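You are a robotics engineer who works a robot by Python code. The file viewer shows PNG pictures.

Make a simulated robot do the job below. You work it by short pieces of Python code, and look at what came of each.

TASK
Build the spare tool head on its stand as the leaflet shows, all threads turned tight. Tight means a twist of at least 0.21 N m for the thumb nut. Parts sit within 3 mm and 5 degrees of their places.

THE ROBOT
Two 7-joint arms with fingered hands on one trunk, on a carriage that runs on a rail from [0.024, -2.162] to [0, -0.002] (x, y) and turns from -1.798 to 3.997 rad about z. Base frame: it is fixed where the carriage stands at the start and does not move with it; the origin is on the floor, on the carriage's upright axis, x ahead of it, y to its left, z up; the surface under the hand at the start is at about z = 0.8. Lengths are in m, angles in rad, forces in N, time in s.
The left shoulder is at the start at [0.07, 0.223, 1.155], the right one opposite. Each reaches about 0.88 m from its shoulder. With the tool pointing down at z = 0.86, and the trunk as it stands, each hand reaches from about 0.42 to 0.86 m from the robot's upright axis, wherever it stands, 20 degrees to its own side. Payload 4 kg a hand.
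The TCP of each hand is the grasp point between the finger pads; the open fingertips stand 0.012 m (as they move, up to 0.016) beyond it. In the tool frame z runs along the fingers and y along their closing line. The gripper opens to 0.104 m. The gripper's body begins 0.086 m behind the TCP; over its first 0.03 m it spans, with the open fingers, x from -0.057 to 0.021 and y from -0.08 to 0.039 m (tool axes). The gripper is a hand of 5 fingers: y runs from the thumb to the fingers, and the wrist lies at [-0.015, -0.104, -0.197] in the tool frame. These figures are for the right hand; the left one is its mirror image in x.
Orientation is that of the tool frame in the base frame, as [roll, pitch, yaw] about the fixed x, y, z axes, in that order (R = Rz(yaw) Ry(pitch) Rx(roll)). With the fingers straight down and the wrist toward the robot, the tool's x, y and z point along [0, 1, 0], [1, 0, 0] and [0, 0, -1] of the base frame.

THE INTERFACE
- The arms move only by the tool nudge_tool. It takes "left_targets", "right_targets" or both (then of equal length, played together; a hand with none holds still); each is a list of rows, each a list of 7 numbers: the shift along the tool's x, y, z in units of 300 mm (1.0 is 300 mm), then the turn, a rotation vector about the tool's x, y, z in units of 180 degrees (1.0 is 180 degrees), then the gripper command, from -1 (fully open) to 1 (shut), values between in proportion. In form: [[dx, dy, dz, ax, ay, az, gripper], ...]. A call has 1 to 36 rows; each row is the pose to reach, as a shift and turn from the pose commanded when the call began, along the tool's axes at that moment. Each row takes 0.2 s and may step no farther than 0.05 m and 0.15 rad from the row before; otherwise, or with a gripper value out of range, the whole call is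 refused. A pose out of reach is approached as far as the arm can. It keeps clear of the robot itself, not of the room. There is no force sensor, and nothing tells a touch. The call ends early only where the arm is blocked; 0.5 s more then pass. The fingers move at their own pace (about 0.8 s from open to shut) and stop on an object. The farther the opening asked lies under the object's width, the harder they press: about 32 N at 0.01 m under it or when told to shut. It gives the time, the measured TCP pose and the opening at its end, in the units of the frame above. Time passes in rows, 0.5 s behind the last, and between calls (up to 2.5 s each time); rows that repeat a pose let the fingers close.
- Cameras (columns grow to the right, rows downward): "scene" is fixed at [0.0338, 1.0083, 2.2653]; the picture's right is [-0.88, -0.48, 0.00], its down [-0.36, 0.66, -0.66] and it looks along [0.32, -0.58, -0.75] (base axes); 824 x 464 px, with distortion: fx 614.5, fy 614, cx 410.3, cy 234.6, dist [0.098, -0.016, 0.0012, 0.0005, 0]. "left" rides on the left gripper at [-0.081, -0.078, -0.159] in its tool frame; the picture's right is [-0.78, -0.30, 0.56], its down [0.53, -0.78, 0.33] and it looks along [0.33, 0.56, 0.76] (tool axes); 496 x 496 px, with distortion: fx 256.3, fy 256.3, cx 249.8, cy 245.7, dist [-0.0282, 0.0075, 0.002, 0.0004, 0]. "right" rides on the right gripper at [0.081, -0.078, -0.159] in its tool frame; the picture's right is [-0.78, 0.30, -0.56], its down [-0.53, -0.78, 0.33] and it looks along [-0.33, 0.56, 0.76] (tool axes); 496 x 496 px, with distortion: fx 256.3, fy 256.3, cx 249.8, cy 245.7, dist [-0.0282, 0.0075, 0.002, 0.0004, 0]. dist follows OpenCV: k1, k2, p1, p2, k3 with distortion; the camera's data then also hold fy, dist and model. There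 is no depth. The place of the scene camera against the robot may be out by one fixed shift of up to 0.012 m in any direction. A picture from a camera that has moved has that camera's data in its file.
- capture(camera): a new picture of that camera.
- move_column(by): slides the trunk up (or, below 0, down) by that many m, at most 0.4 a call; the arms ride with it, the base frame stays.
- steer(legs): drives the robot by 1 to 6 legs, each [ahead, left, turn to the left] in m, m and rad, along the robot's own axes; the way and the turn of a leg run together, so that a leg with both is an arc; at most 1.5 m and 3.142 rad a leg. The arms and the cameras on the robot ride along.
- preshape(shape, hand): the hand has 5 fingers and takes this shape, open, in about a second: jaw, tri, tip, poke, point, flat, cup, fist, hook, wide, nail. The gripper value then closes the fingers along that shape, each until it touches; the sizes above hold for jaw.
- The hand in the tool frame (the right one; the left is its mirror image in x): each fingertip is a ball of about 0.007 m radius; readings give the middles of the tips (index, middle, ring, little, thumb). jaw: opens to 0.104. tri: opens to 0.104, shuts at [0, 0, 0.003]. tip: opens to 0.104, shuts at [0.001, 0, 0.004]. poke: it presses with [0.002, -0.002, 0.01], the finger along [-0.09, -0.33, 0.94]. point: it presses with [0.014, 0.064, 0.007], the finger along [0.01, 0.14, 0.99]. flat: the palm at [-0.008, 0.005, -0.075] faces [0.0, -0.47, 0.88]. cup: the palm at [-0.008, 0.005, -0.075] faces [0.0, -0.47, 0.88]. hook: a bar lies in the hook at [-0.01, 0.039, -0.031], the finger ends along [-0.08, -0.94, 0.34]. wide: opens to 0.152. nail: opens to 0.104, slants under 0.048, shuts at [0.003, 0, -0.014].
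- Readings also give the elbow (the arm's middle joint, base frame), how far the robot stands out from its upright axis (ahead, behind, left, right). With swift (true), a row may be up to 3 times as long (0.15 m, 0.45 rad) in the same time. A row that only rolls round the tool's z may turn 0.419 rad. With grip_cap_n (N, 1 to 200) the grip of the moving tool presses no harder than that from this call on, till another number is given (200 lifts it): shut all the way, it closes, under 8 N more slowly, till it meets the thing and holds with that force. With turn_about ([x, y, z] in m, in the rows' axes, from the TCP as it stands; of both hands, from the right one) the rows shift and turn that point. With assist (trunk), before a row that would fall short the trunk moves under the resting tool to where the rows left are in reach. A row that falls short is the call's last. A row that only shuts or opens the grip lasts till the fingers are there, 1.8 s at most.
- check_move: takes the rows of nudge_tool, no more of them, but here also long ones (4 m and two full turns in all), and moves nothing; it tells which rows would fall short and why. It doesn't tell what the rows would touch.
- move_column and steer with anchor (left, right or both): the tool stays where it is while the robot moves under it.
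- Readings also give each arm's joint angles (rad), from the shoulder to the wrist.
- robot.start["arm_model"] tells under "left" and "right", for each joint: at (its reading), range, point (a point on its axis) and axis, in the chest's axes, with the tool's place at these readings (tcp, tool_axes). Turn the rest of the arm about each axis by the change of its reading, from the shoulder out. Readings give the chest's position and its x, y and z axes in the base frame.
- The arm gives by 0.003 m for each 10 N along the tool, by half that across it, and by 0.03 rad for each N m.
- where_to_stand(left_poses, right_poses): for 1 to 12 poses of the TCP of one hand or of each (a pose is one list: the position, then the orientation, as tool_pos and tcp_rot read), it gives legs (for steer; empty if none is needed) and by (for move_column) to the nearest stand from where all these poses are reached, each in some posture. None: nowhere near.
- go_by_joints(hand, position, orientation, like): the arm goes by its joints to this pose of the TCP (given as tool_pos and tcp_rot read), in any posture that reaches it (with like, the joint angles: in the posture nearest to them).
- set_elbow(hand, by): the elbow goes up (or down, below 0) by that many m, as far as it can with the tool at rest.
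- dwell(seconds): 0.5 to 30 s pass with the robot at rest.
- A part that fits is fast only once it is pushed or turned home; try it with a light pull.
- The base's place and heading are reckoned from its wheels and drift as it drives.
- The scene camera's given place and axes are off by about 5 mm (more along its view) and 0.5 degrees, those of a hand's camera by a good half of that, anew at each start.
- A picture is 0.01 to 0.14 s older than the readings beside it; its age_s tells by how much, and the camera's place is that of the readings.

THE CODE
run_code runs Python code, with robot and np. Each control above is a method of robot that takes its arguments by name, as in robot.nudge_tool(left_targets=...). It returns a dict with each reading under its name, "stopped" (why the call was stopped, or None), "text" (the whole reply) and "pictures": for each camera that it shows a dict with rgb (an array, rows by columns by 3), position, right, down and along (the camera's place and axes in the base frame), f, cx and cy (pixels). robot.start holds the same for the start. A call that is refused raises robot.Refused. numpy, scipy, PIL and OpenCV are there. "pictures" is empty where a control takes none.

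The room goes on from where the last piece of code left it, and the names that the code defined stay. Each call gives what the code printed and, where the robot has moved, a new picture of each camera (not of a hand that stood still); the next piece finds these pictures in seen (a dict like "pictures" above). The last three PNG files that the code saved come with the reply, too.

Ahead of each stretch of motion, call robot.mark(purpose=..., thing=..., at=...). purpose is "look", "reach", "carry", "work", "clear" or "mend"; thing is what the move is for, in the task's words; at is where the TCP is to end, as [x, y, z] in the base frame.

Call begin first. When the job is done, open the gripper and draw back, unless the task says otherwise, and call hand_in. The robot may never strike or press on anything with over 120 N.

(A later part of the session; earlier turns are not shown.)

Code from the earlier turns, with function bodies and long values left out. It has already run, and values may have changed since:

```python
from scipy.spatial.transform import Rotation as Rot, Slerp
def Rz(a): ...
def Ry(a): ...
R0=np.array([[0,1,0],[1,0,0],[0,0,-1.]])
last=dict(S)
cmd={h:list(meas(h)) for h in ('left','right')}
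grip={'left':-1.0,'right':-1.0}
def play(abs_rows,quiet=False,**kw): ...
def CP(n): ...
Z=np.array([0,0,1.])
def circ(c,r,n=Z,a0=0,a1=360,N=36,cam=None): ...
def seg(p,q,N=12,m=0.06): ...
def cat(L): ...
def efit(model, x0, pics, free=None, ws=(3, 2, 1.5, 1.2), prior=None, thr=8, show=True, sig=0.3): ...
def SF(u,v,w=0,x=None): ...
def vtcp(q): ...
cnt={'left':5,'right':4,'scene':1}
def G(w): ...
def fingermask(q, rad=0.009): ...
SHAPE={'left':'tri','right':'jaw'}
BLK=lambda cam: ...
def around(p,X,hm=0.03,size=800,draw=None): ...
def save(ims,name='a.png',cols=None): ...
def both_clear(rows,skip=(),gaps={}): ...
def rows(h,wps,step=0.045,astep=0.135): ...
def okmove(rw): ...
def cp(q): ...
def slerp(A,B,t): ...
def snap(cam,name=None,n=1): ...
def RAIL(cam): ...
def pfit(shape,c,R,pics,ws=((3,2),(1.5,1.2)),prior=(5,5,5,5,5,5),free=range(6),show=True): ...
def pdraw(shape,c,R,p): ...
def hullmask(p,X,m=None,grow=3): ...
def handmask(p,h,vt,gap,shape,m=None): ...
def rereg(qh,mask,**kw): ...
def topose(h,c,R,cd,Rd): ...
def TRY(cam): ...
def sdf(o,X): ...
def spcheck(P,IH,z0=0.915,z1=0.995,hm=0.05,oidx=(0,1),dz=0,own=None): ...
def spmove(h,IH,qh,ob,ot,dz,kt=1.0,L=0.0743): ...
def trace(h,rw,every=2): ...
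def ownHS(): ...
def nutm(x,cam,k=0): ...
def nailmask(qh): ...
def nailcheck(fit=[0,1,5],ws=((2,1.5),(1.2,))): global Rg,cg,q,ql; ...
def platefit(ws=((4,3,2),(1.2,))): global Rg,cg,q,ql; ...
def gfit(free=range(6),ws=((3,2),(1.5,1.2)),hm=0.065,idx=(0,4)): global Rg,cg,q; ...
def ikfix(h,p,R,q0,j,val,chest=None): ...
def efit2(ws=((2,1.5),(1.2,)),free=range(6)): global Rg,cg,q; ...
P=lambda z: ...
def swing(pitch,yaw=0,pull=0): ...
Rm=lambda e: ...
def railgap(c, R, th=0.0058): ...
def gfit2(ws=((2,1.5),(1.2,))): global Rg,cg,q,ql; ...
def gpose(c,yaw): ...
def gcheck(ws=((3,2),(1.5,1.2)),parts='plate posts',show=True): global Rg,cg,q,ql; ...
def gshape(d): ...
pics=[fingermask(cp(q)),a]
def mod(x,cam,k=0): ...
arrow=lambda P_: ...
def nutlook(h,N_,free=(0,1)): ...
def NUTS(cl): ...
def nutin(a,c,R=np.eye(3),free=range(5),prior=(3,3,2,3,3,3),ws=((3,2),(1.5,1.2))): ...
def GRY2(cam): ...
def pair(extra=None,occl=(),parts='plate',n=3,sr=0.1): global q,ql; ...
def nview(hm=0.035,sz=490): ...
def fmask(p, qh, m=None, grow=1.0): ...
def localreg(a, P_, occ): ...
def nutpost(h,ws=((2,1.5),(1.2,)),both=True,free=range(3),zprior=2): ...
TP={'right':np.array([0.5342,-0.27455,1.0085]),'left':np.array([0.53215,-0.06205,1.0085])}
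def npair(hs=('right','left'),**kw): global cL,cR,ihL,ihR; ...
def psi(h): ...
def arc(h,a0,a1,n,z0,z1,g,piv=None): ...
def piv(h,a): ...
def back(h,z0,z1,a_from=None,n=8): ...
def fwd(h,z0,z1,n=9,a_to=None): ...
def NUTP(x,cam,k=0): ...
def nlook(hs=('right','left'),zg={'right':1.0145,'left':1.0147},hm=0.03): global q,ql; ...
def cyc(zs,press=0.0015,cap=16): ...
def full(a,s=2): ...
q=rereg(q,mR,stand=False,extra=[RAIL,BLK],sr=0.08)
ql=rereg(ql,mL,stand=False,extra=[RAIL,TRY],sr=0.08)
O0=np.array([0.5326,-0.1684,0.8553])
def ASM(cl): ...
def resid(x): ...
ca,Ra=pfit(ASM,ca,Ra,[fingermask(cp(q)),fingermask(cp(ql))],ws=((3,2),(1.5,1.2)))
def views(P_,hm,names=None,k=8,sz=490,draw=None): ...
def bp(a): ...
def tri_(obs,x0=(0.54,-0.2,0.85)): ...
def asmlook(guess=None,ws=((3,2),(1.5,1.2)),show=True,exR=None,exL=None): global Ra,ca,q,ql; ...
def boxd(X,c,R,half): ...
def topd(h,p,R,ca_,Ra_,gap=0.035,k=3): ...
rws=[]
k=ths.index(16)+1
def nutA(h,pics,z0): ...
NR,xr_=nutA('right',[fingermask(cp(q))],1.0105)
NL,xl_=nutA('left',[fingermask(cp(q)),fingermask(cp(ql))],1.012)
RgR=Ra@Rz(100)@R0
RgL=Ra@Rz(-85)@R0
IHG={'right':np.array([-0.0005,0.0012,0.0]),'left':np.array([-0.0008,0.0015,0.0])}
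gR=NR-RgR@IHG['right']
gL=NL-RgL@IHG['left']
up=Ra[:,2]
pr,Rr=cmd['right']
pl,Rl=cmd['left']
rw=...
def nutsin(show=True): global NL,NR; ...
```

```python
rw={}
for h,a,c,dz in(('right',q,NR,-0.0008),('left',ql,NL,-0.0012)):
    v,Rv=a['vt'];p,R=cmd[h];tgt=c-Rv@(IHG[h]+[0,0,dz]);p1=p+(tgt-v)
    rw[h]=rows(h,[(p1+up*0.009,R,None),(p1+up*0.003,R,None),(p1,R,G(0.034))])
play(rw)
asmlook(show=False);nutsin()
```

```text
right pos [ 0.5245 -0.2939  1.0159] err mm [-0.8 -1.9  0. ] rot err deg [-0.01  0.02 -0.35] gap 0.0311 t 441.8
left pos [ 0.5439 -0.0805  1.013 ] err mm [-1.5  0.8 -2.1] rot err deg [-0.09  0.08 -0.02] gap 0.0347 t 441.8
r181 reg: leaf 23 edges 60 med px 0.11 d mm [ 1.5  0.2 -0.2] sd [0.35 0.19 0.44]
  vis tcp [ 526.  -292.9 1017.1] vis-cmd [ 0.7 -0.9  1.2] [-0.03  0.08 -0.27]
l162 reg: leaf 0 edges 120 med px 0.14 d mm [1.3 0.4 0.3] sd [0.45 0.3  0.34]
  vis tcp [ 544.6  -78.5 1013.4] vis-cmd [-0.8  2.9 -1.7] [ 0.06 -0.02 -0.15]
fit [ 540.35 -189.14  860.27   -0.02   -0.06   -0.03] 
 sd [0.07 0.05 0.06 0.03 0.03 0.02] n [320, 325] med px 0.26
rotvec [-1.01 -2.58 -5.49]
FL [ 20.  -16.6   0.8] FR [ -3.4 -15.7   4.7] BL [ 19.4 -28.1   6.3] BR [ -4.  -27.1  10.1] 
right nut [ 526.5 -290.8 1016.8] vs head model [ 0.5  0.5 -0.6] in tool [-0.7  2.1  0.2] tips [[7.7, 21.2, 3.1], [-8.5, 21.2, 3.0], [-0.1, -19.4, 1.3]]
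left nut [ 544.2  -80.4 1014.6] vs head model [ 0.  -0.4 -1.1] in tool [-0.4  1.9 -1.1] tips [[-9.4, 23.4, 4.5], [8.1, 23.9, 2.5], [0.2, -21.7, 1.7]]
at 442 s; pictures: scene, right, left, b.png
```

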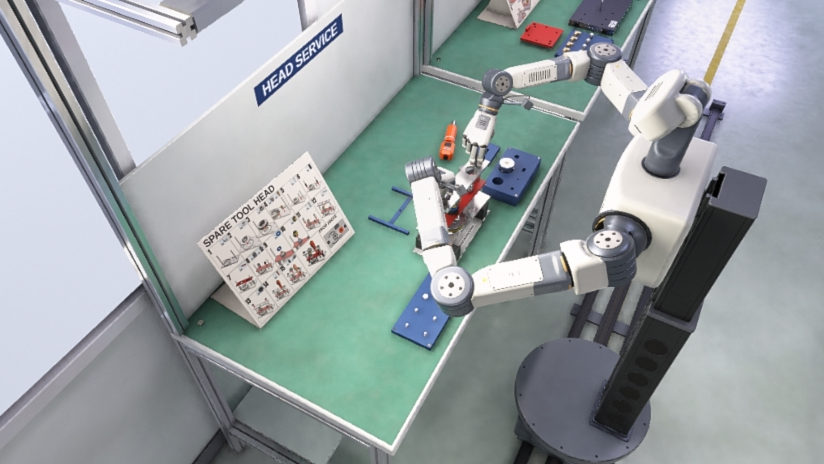

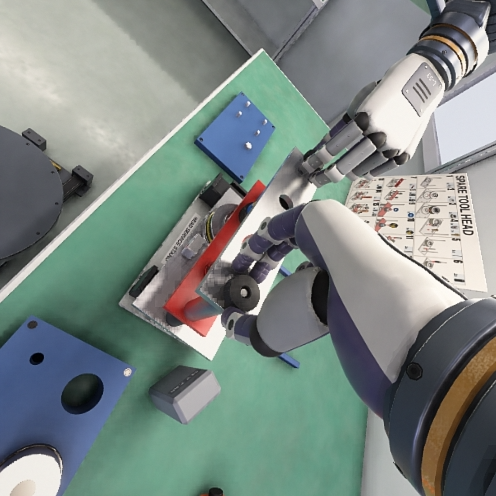

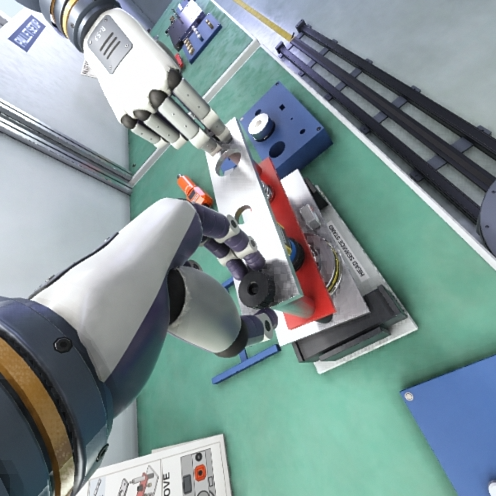

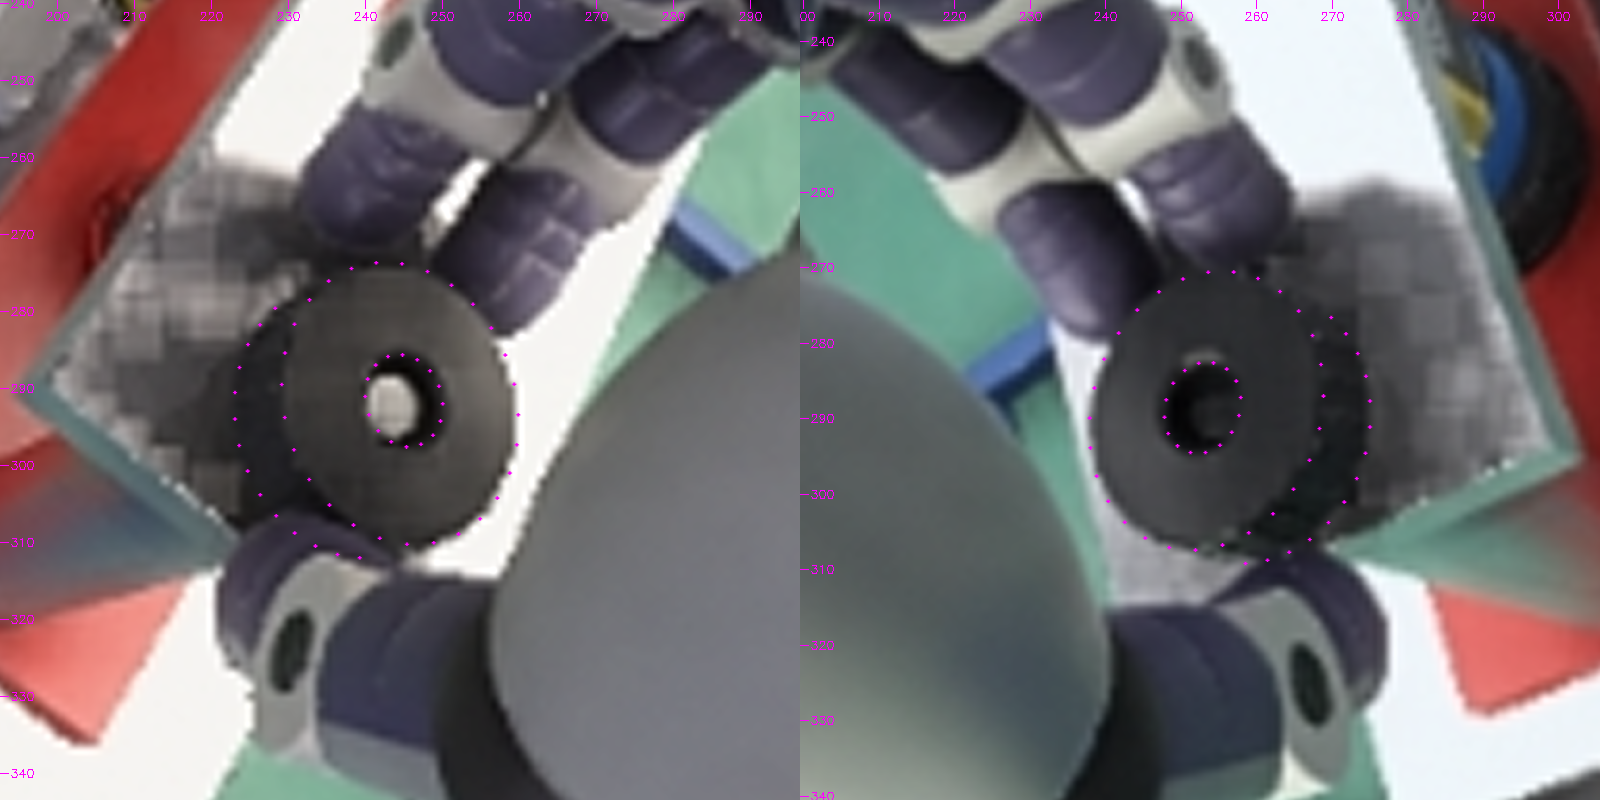

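```python
play({h:[(cmd[h][0],cmd[h][1],1.0)] for h in('right','left')},grip_cap_n=30)
def asmto(cd,Rd,n=4,lead=None):
    rw={}
    for h in('right','left'):
        p1,R1=topose(h,ca,Ra,cd,Rd);p,R=cmd[h];rw[h]=[(p+(p1-p)*t,slerp(R,R1,t),grip[h]) for t in np.arange(1,n+1)/n]
    return rw
yaw_=np.degrees(np.arctan2(Ra[1,0],Ra[0,0]))
# level about the line through the nuts, so that they rise straight
Tm=np.array([0.5332,-0.1683,1.011]);top_now=ca+Ra@(Tm-O0);Rd=Rz(yaw_);cd=np.r_[top_now[:2],1.011+0.011]-Rd@(Tm-O0)
print((top_now*1e3).round(1),((cd-ca)*1e3).round(1))
play(asmto(cd,Rd,5))
asmlook((cd-Z*0.003,Rd),ws=((6,5,4),(3,2),(1.5,1.2)));nutsin()
```

```text
right pos [ 0.5259 -0.2918  1.0172] err mm [0.6 0.2 1.3] rot err deg [ 0.16 -0.02 -0.23] gap 0.0145 t 443.3
left pos [ 0.5442 -0.0804  1.0132] err mm [-1.2  0.9 -1.9] rot err deg [-0.09  0.08 -0.02] gap 0.0191 t 443.3
[ 534.1 -186.  1015.8] [-6.9  3.1  6. ]
right pos [ 0.526  -0.2946  1.0169] err mm [ 0.7 -2.6 -3.4] rot err deg [-0.32 -0.02  0.18] gap 0.0151 t 444.7
left pos [ 0.5455 -0.0834  1.0187] err mm [ 0.1 -2.1 -4.2] rot err deg [ 0.05 -0.1   0.11] gap 0.0175 t 444.7
r182 reg: leaf 19 edges 65 med px 0.13 d mm [ 1.8  0.4 -0.2] sd [0.38 0.21 0.43]
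  vis tcp [ 527.9 -294.2 1017.2] vis-cmd [ 2.6 -2.1 -3.1] [-0.26  0.13  0.13]
l163 reg: leaf 0 edges 111 med px 0.1 d mm [1.5 1.  0.1] sd [0.46 0.31 0.34]
  vis tcp [ 547.2  -80.8 1017.9] vis-cmd [ 1.9  0.5 -5. ] [ 0.14 -0.05 -0.09]
fit [ 539.11 -189.19  861.83   -0.01   -0.02   -0.04] 
 sd [0.07 0.05 0.06 0.03 0.03 0.02] n [297, 316] med px 0.26
rotvec [ 0.03 -1.23 -5.23]
FL [ 18.  -16.7   5.6] FR [ -4.3 -15.9   5.3] BL [ 17.5 -27.6   8.2] BR [ -4.7 -26.8   7.9] 
right nut [ 528.3 -294.3 1017.1] vs head model [-0.6  0.1 -0.2] in tool [-0.3 -0.2  0.1] tips [[6.7, 14.6, 3.9], [-7.0, 14.8, 4.1], [0.5, -21.4, 3.4]]
left nut [ 546.   -83.7 1018. ] vs head model [ 0.1 -0.7 -1.1] in tool [-1.2  2.9 -0.1] tips [[-10.6, 17.8, 4.1], [8.5, 16.0, 4.1], [-0.1, -16.4, 2.5]]
at 445 s; pictures: scene, right, left, a.png, b.png
```

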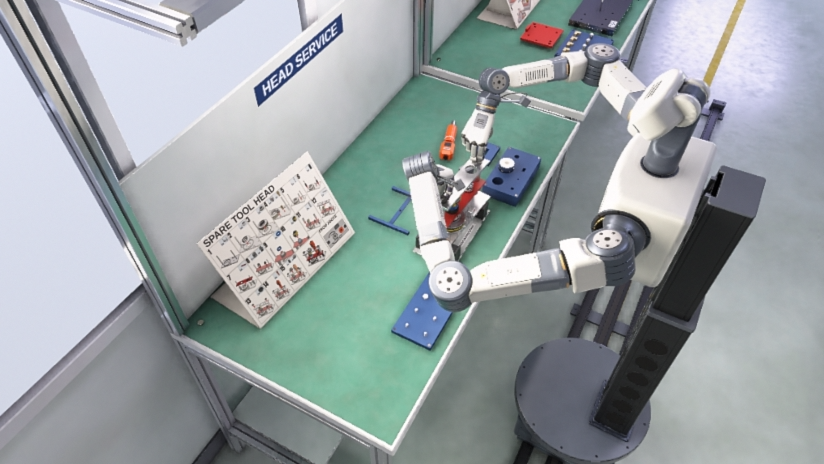

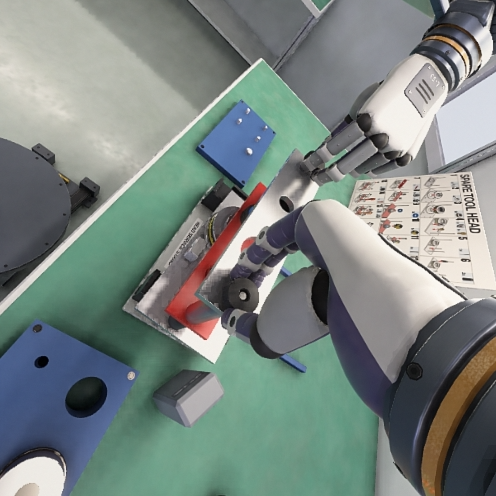

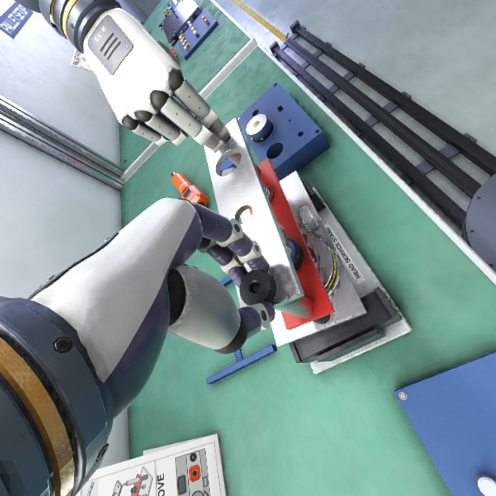

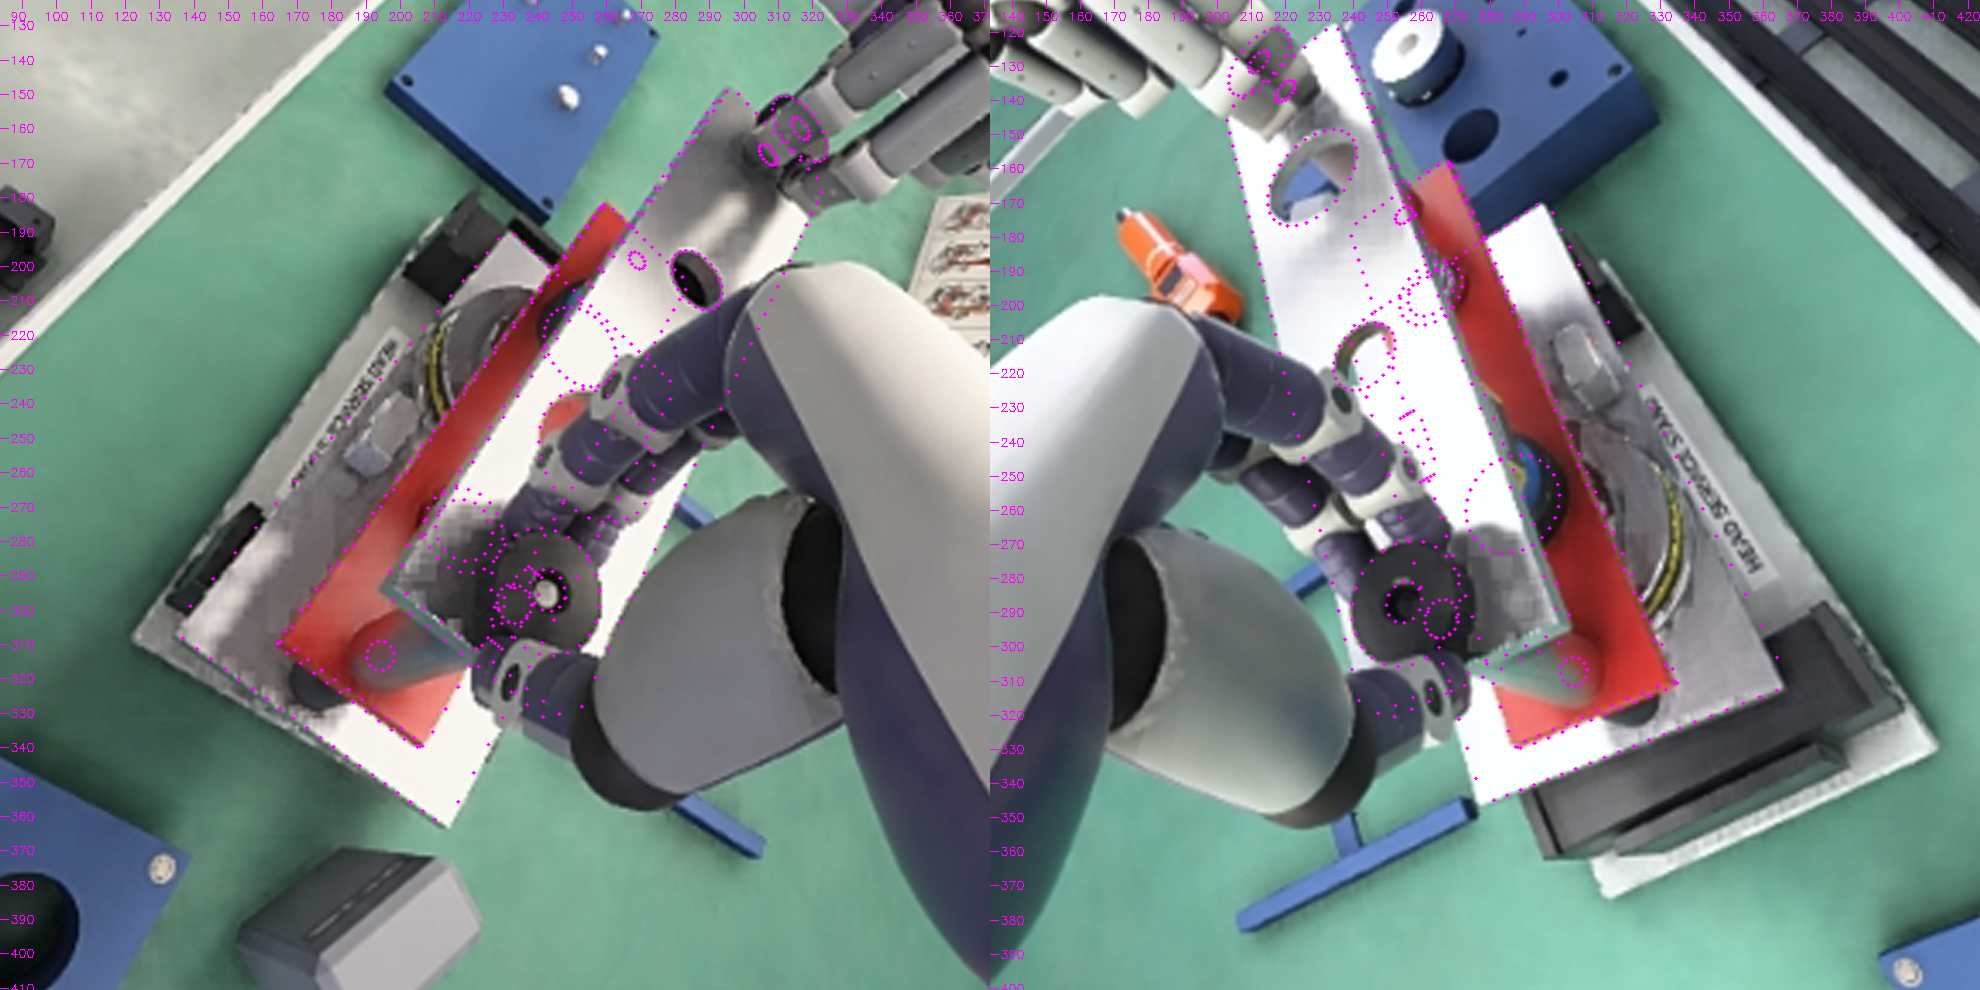

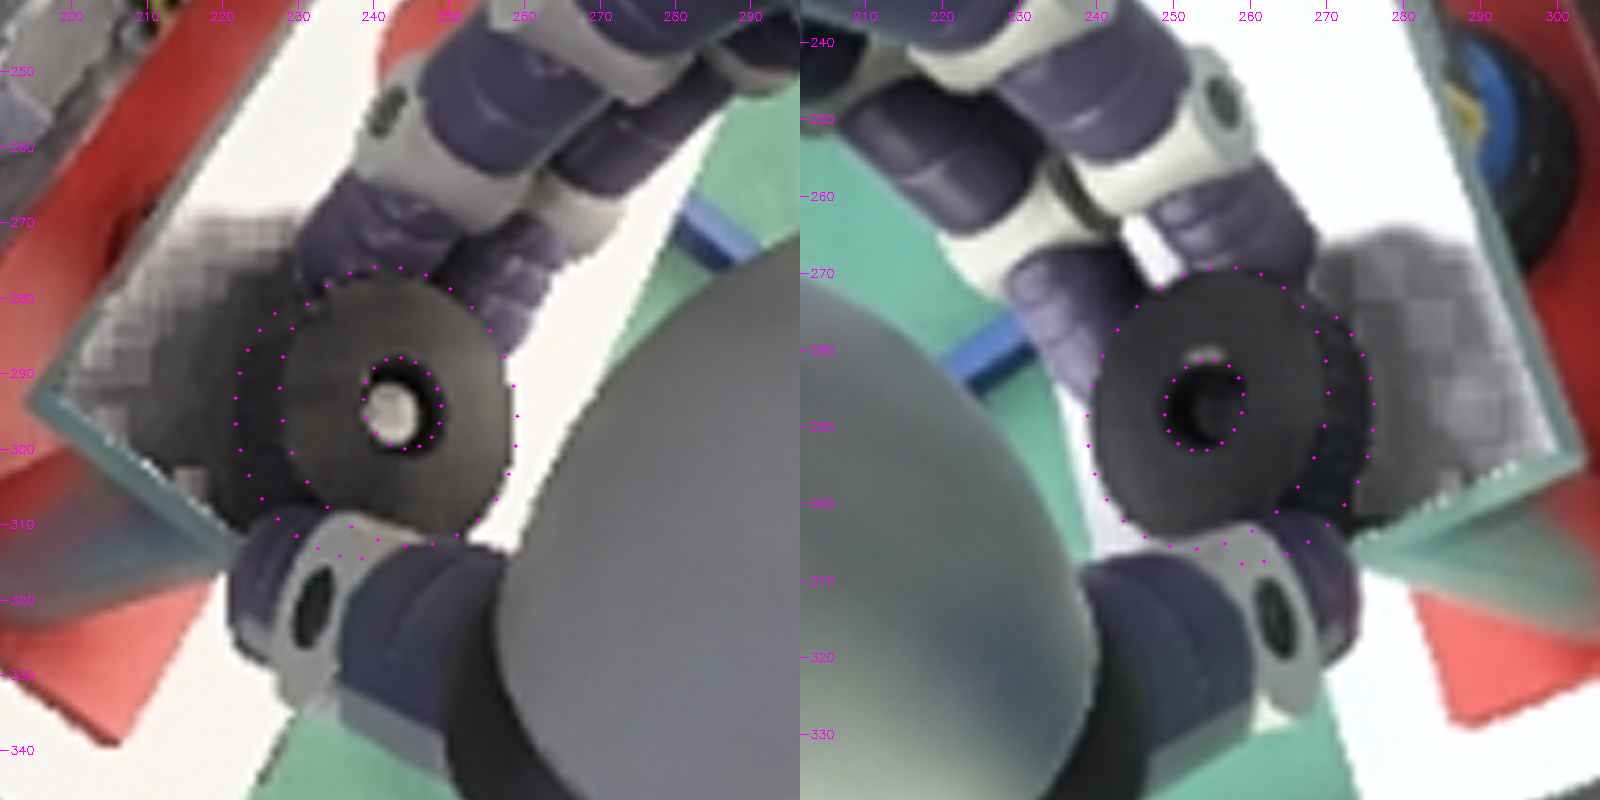

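```python
rw=asmto(ca+Z*0.005,Ra,2)
r2=asmto(O0+Z*0.0115,np.eye(3),7)
for h in rw:
    p0_,R0_,g_=rw[h][-1];p1,R1,_=r2[h][-1]
    rw[h]+=[(p0_+(p1-p0_)*t,slerp(R0_,R1,t),g_) for t in(0.06,0.2,0.4,0.6,0.8,0.94,1)]
play(rw)
asmlook((O0+Z*0.010,np.eye(3)),ws=((6,5,4),(3,2),(1.5,1.2)));nutsin(False)
```

```text
right pos [ 0.5301 -0.2729  1.0255] err mm [-1.5 -1.1 -0. ] rot err deg [-0.19  0.18 -0.24] gap 0.0146 t 447.8
left pos [ 0.531  -0.062   1.0265] err mm [-1.4 -1.9 -1.2] rot err deg [-0.03  0.04 -0.2 ] gap 0.0177 t 447.8
r183 reg: leaf 12 edges 71 med px 0.17 d mm [2.  0.7 0.8] sd [0.33 0.21 0.41]
  vis tcp [ 531.6 -272.3 1025.8] vis-cmd [-0.  -0.5  0.3] [-0.09  0.2  -0.32]
l164 reg: leaf 3 edges 124 med px 0.14 d mm [-1.4  0.3  1.2] sd [0.33 0.26 0.31]
  vis tcp [ 530.7  -58.7 1027.3] vis-cmd [-1.7  1.5 -0.4] [ 0.07 -0.1  -0.13]
fit [ 526.06 -166.46  870.21    0.06   -0.09   -0.09] 
 sd [0.06 0.06 0.07 0.03 0.03 0.02] n [291, 318] med px 0.33
rotvec [ 0.45  1.2  -0.29]
FL [-6.1  2.2 16.9] FR [-7.3  2.2 15. ] BL [-6.1  1.6 14.4] BR [-7.3  1.6 12.5] 
right nut [ 532.1 -272.5 1024.6] vs head model [ 0.6  0.6 -0.3] in tool [-0.5 -0.3  1.2] tips [[6.7, 14.6, 3.9], [-7.7, 12.5, 4.6], [1.1, -21.4, 3.6]]
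left nut [ 530.   -61.5 1027.4] vs head model [-0.4 -0.4 -0.8] in tool [-0.9  2.7 -0. ] tips [[-6.9, 19.1, 3.6], [10.6, 14.9, 4.5], [-1.6, -15.9, 1.9]]
at 448 s; pictures: scene, right, left, a.png
```

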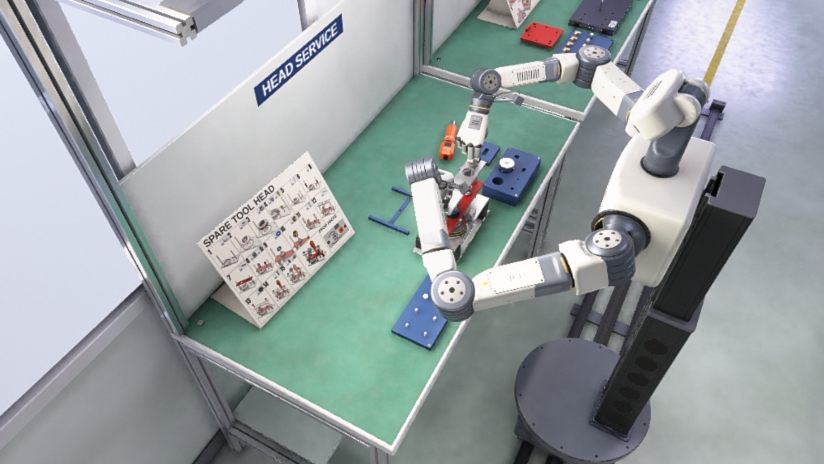

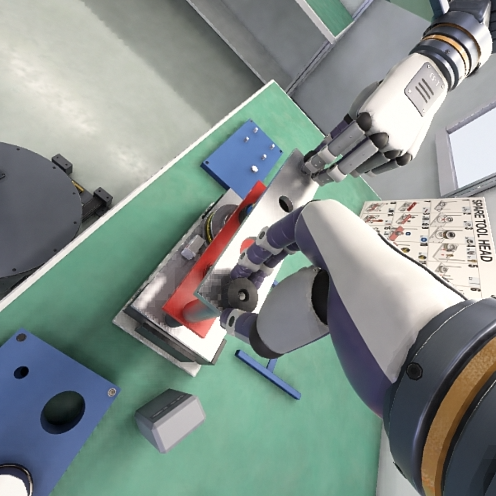

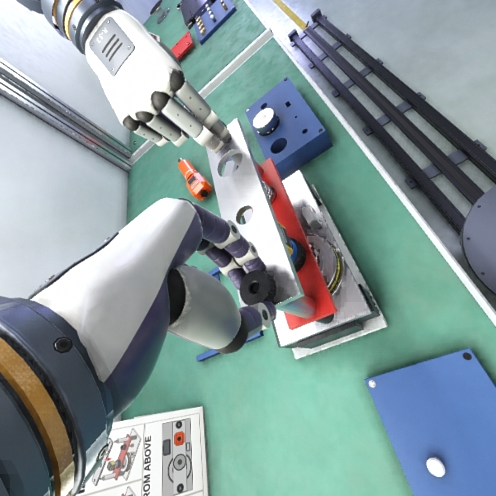

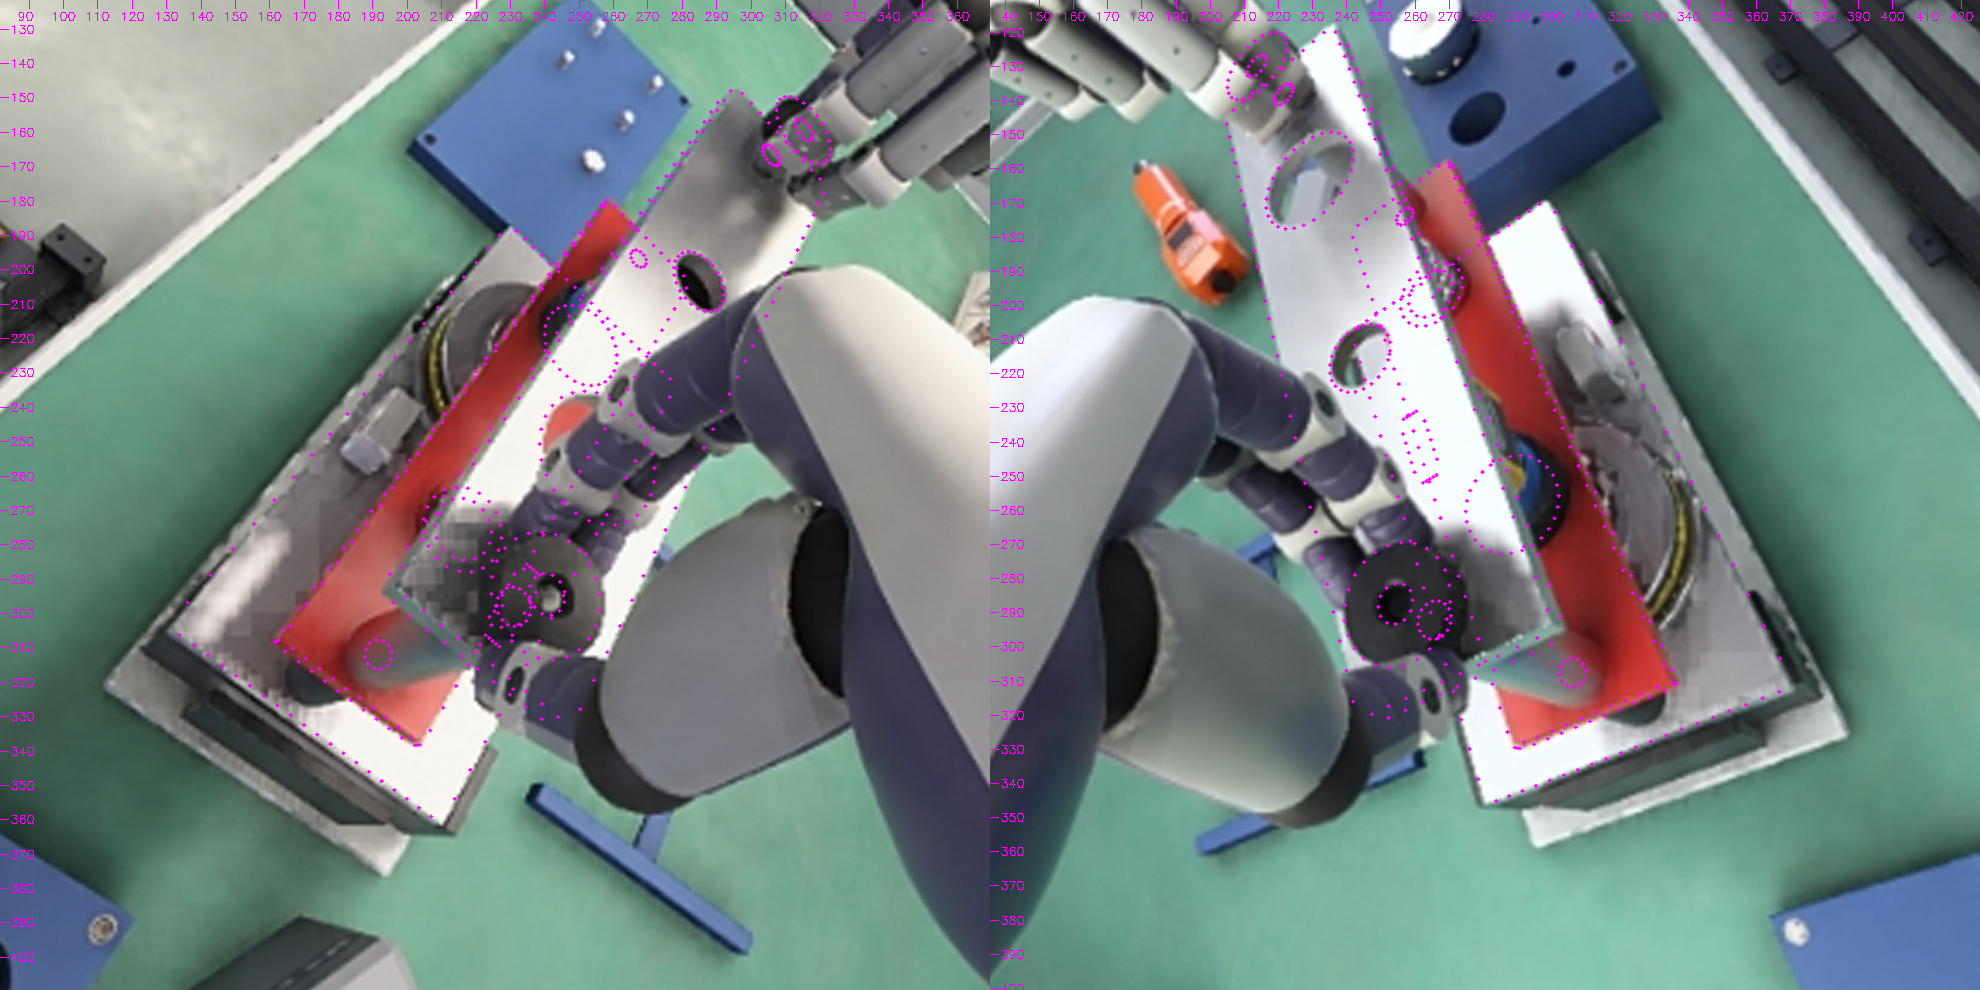

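```python
for nm_,ob in {'foot FR':[('r75',(158.5,207.5)),('r73',(151,226.5)),('r95',(123,254.3)),('r172',(125.5,291))],'foot BR':[('r75',(264.5,198.5)),('r73',(250.5,213)),('r95',(222.5,261.5)),('r172',(165,390.5))],'foot FL':[('l52',(360,228.5)),('l151',(374.5,287))],'foot BL':[('l52',(254,210.5)),('l151',(337,385.5))]}.items(): print(nm_,*tri_(ob))
def stm(s,cam):
    uf0,uf1,vf0,vf1,wf,wl,vL,vR,ue0,ue1,uF,uB=s;f=lambda u,v,w:SF(u,v,w);L=[]
    L+=[seg(f(uf0,vf0,wf),f(uf0,vf1,wf),24,0.03)]
    if cam[1]<-0.27: L+=[seg(f(uf0,vf0,wf),f(uf1,vf0,wf),18,0.03),seg(f(ue0,vR,wl),f(ue1,vR,wl),14,0.04),seg(f(ue0,vR,wf),f(ue1,vR,wf),14,0.04),seg(f(uB,-161,wl),f(uB,-127,wl),7,0.1)]
    if cam[1]>-0.06: L+=[seg(f(uf0,vf1,wf),f(uf1,vf1,wf),18,0.03),seg(f(ue0,vL,wl),f(ue1,vL,wl),14,0.04),seg(f(ue0,vL,wf),f(ue1,vL,wf),14,0.04),seg(f(uB,39,wl),f(uB,74,wl),7,0.1)]
    L+=[seg(f(uF,-161,wl),f(uF,-127,wl),7,0.1),seg(f(uF,39,wl),f(uF,74,wl),7,0.1)]
    return L
names=['r75','r73','r95','r164','r166','r168','r171','r172','l52','l151','l140','l145']
pics=[fingermask(cp(CP(n_))) for n_ in names]
sS=efit(lambda x,cam,k=0:stm(x,cam),[-62,82,-181,93,-52,-3.5,83.5,-171.7,-28.5,50,-56,76.5],pics,free=[0,2,3,4,5,6,7,10,11],ws=(4,3,2,1.2),prior=[5]*12)
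save([around(a,np.array([0.54,-0.27 if a['position'][1]<-0.17 else -0.06,0.83]),0.09,660,draw=[cat(stm(sS,a['position']))[0]]) for a in(pics[0],pics[5],pics[9])],'a.png')
```

```text
foot FR [ 474.7 -301.9  801.3] [ -59.5 -177.   -53.9] 0.9
foot BR [ 614.3 -300.5  801. ] [  80.1 -176.8  -54.3] 0.7
foot FL [473.4 -36.7 798.5] [-58.3  88.3 -56.8] 1.0
foot BL [610.8 -34.4 802. ] [ 79.1  89.3 -53.3] 0.3
Traceback (most recent call last):
  File "code337", line 10, in <module>
    pics=[fingermask(cp(CP(n_))) for n_ in names]
          ~~~~~~~~~~^^^^^^^^^^^^
  File "code33", line 14, in fingermask
    m=HM0[q['hand']].copy();v,Rv=q['vt'];sx=1 if q['hand']=='left' else -1
                                 ~^^^^^^
KeyError: 'vt'
at 448 s; pictures: none, as the robot has not moved
```

```python
def CV(n_):
    a=CP(n_);a['name']=n_;a['vt']=vtcp(a);return a
pics=[fingermask(cp(CV(n_))) for n_ in names]
sS=efit(lambda x,cam,k=0:stm(x,cam),[-59,79.6,-177,88.8,-53,-4.5,83.5,-171.7,-28.5,50,-56,76.5],pics,free=[0,2,3,4,5,6,7,10,11],ws=(2,1.5,1.2),prior=[2]*12)
save([around(a,np.array([0.54,-0.27 if a['position'][1]<-0.17 else -0.06,0.83]),0.09,660,draw=[cat(stm(sS,a['position']))[0]]) for a in(pics[0],pics[5],pics[9])],'a.png')
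```

```text
fit [ -60.03   79.6  -177.01   90.53  -54.07   -4.29   83.65 -172.58  -28.5    50.    -56.32   77.69] 
 sd [0.04 0.   0.06 0.06 0.12 0.1  0.07 0.04 0.   0.   0.06 0.08] n [80, 86, 87, 81, 79, 81, 73, 73, 84, 73, 81, 86] med px 0.18
at 448 s; pictures: a.png
```

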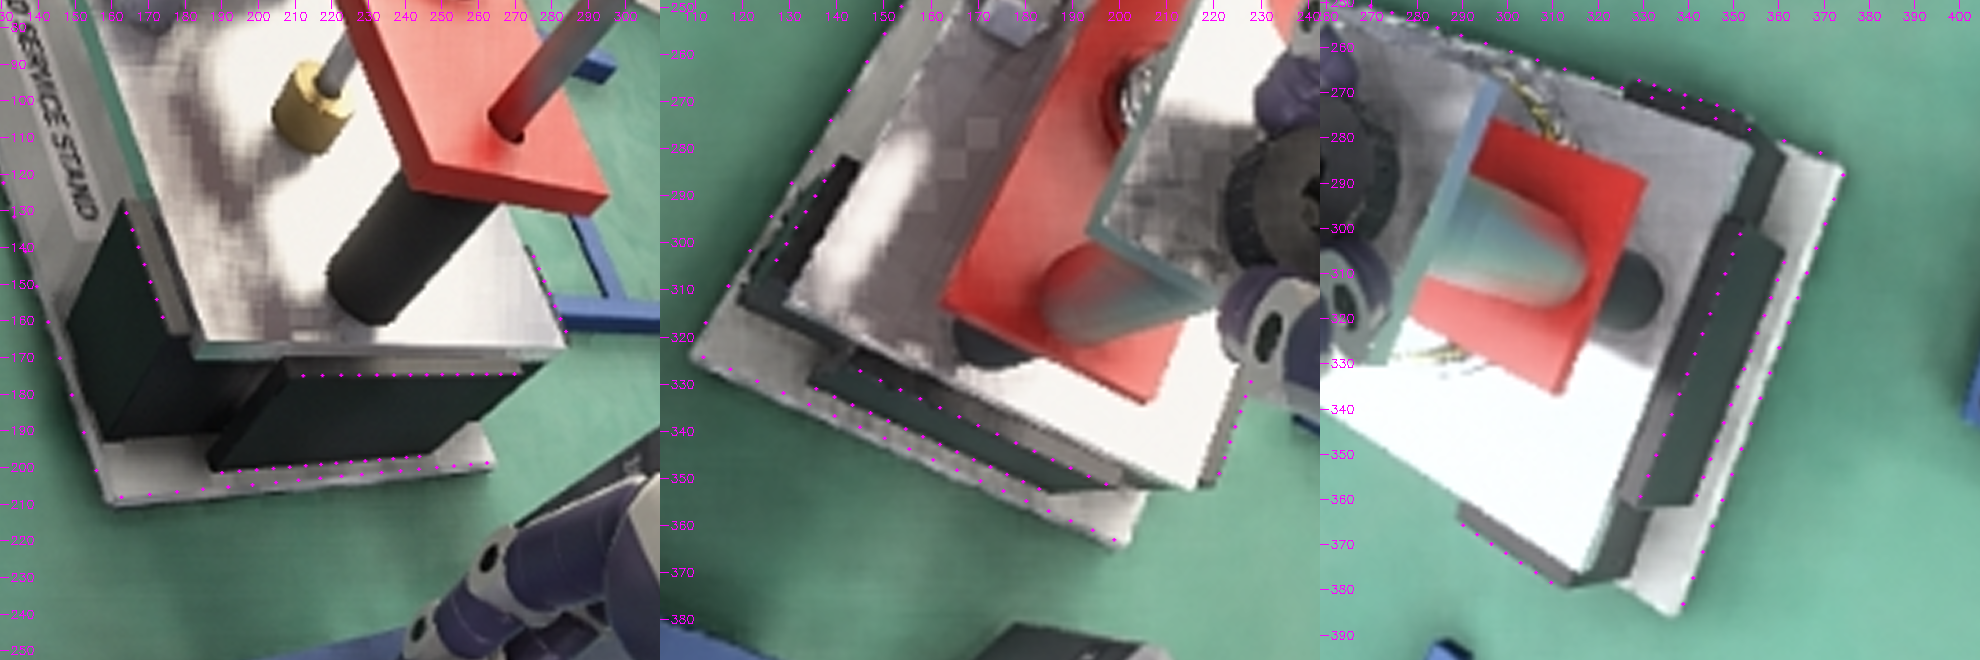

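```python
def STD(cam): return stm(sS,cam)
def asmlook(guess=None,ws=((3,2),(1.5,1.2)),show=True,exR=None,exL=None):
    global q,ql,ca,Ra
    if guess: ca,Ra=guess
    o={}
    for h in('right','left'):
        cnt[h]+=1;n_=h[0]+str(cnt[h]);snap(h,n_,3);a=CP(n_);a['name']=n_;a['vt']=vtcp(a);o[h]=a
    A_=lambda L:np.array([ca+Ra@(SF(*t)-O0) for t in L])
    h1=A_([(u_,v_,w_) for u_ in(-50,70.2) for v_ in(-166,78) for w_ in(-1,0)]);h2=A_([(u_,v_,w_) for u_ in(-28,28) for v_ in(-165,77) for w_ in(50,156)]);pics=[]
    for h,ex in(('right',exR or [STD,RAIL,BLK]),('left',exL or [STD,RAIL,TRY,BLK])):
        oh='left' if h=='right' else 'right';a=o[h]
        m=handmask(a,oh,o[oh]['vt'],last[oh+'_finger_gap']+0.004,SHAPE[oh],fingermask(cp(a))['mask'])
        o[h]=rereg(a,hullmask(a,h1,hullmask(a,h2,m,2),1),stand=False,extra=ex,sr=0.08);b=cp(o[h]);b['mask']=m;pics.append(b)
    q,ql=o['right'],o['left']
    ca,Ra=pfit(ASM,ca,Ra,pics,ws=ws)
    print('rotvec',np.degrees(Rot.from_matrix(Ra).as_rotvec()).round(2))
    for nm_,u_,v_ in(('FL',-50,78.06),('FR',-50,-166.1),('BL',70.2,78.06),('BR',70.2,-166.1)): print(nm_,((ca+Ra@(SF(u_,v_,-7)-O0)-SF(u_,v_,-7))*1e3).round(1),end=' ')
    print()
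    if show: save([around(a,SF(10,v_,-5),0.085,990,draw=[pdraw(ASM,ca,Ra,a),(cat(STD(a['position']))[0],(0,255,255))]) for a,v_ in((q,-150),(ql,62))],'a.png')
asmlook(show=False)
play(asmto(O0+Z*0.0065,np.eye(3),4))
asmlook((O0+Z*0.0065,np.eye(3)),ws=((4,3),(2,1.5),(1.2,)))
```

```text
r184 reg: leaf 12 edges 139 med px 0.14 d mm [1.8 0.6 0.2] sd [0.28 0.21 0.31]
  vis tcp [ 531.5 -272.4 1025.3] vis-cmd [-0.1 -0.6 -0.3] [-0.09  0.14 -0.33]
l165 reg: leaf 3 edges 212 med px 0.18 d mm [ 0.3 -0.1  1. ] sd [0.33 0.24 0.3 ]
  vis tcp [ 532.   -59.2 1027. ] vis-cmd [-0.4  0.9 -0.8] [ 0.07 -0.02 -0.27]
fit [ 526.3  -166.85  870.21    0.03   -0.05   -0.01] 
 sd [0.06 0.06 0.07 0.03 0.03 0.02] n [286, 329] med px 0.26
rotvec [ 0.4   1.35 -0.44]
FL [-5.5  2.  16.9] FR [-7.4  2.  15.2] BL [-5.5  1.1 14.1] BR [-7.4  1.1 12.4] 
right pos [ 0.5334 -0.2721  1.0185] err mm [-1.7  0.1  0.6] rot err deg [0.08 0.29 0.18] gap 0.0145 t 449.1
left pos [ 0.5334 -0.0618  1.0181] err mm [-0.7 -1.2 -0.6] rot err deg [-0.28  0.24 -0.24] gap 0.0168 t 449.1
r185 reg: leaf 12 edges 143 med px 0.19 d mm [ 1.9 -0.7  0.4] sd [0.31 0.2  0.35]
  vis tcp [ 535.5 -273.3 1018.2] vis-cmd [ 0.5 -1.   0.3] [0.12 0.32 0.17]
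l166 reg: leaf 3 edges 209 med px 0.19 d mm [0.7 0.5 0.1] sd [0.34 0.22 0.31]
  vis tcp [ 533.6  -59.4 1018.1] vis-cmd [-0.6  1.2 -0.5] [-0.17  0.09 -0.28]
fit [ 533.09 -168.68  862.19    0.01    0.     -0.01] 
 sd [0.06 0.05 0.07 0.03 0.03 0.02] n [294, 335] med px 0.29
rotvec [-0.1   0.07  0.08]
FL [ 0.3 -0.4  6.7] FR [ 0.6 -0.4  7.2] BL [ 0.3 -0.2  6.6] BR [ 0.6 -0.2  7. ]
at 449 s; pictures: scene, right, left, a.png
```

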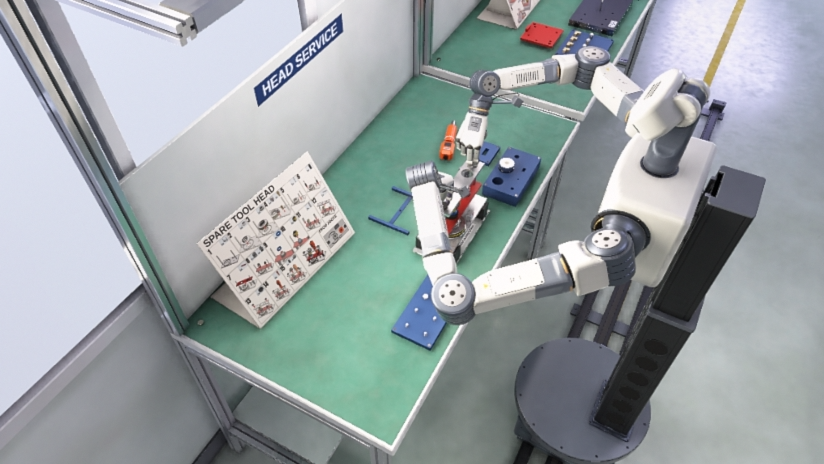

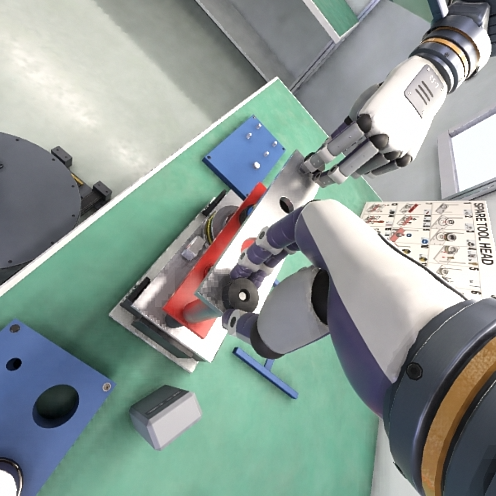

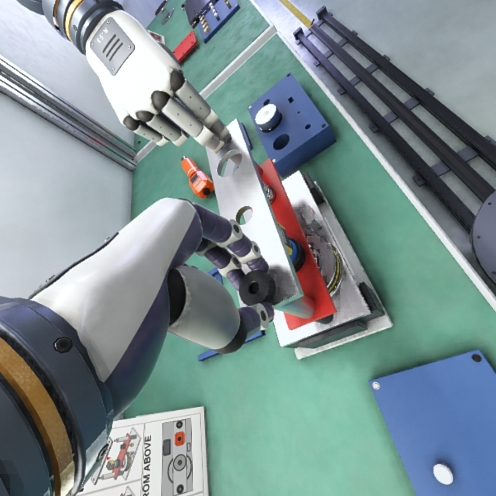

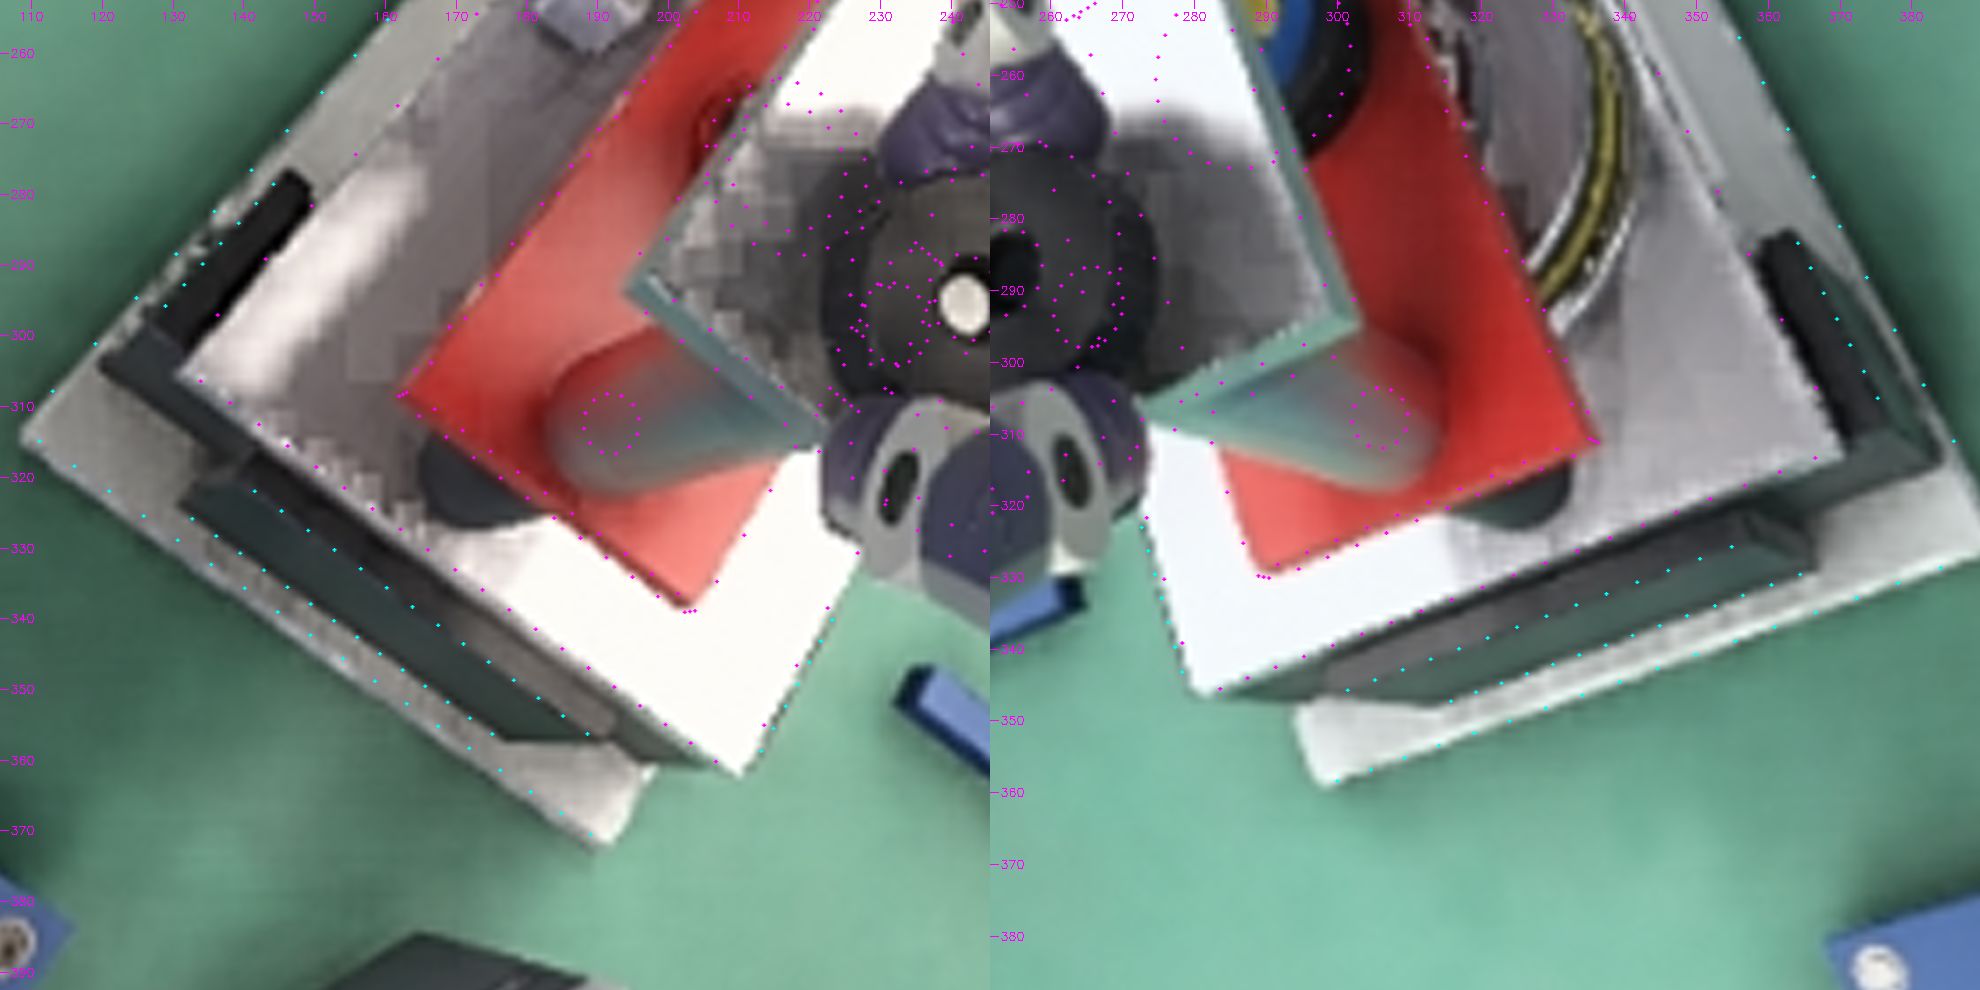

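```python
play({h:[(cmd[h][0]-Z*d_,cmd[h][1],1.0) for d_ in(0.0012,0.0026,0.004,0.0055,0.007,0.008)] for h in('right','left')})
asmlook((O0+Z*0.001,np.eye(3)),ws=((4,3),(2,1.5),(1.2,)))
```

```text
right pos [ 0.5307 -0.2718  1.0144] err mm [-4.4  0.4  4.5] rot err deg [0.01 0.04 0.18] gap 0.0146 t 450.7
left pos [ 0.5297 -0.0619  1.0132] err mm [-4.4 -1.3  2.5] rot err deg [-0.38  0.06 -0.41] gap 0.0165 t 450.7
r186 reg: leaf 9 edges 150 med px 0.16 d mm [ 1.8  0.4 -0.3] sd [0.3 0.2 0.3]
  vis tcp [ 532.2 -272.  1014.7] vis-cmd [-2.8  0.3  4.8] [ 0.04 -0.06  0.07]
l167 reg: leaf 3 edges 214 med px 0.16 d mm [ 0.5 -0.2 -0.5] sd [0.31 0.22 0.29]
  vis tcp [ 531.   -58.7 1013.4] vis-cmd [-3.1  1.9  2.8] [-0.17  0.09 -0.38]
fit [ 532.4  -168.92  858.52   -0.03   -0.02   -0.01] 
 sd [0.06 0.05 0.07 0.03 0.03 0.02] n [297, 328] med px 0.27
rotvec [-0.7  -0.82  0.16]
FL [-0.4 -0.8  1. ] FR [ 0.2 -0.7  4. ] BL [-0.4 -0.4  2.7] BR [ 0.2 -0.4  5.7]
at 451 s; pictures: scene, right, left, a.png
```

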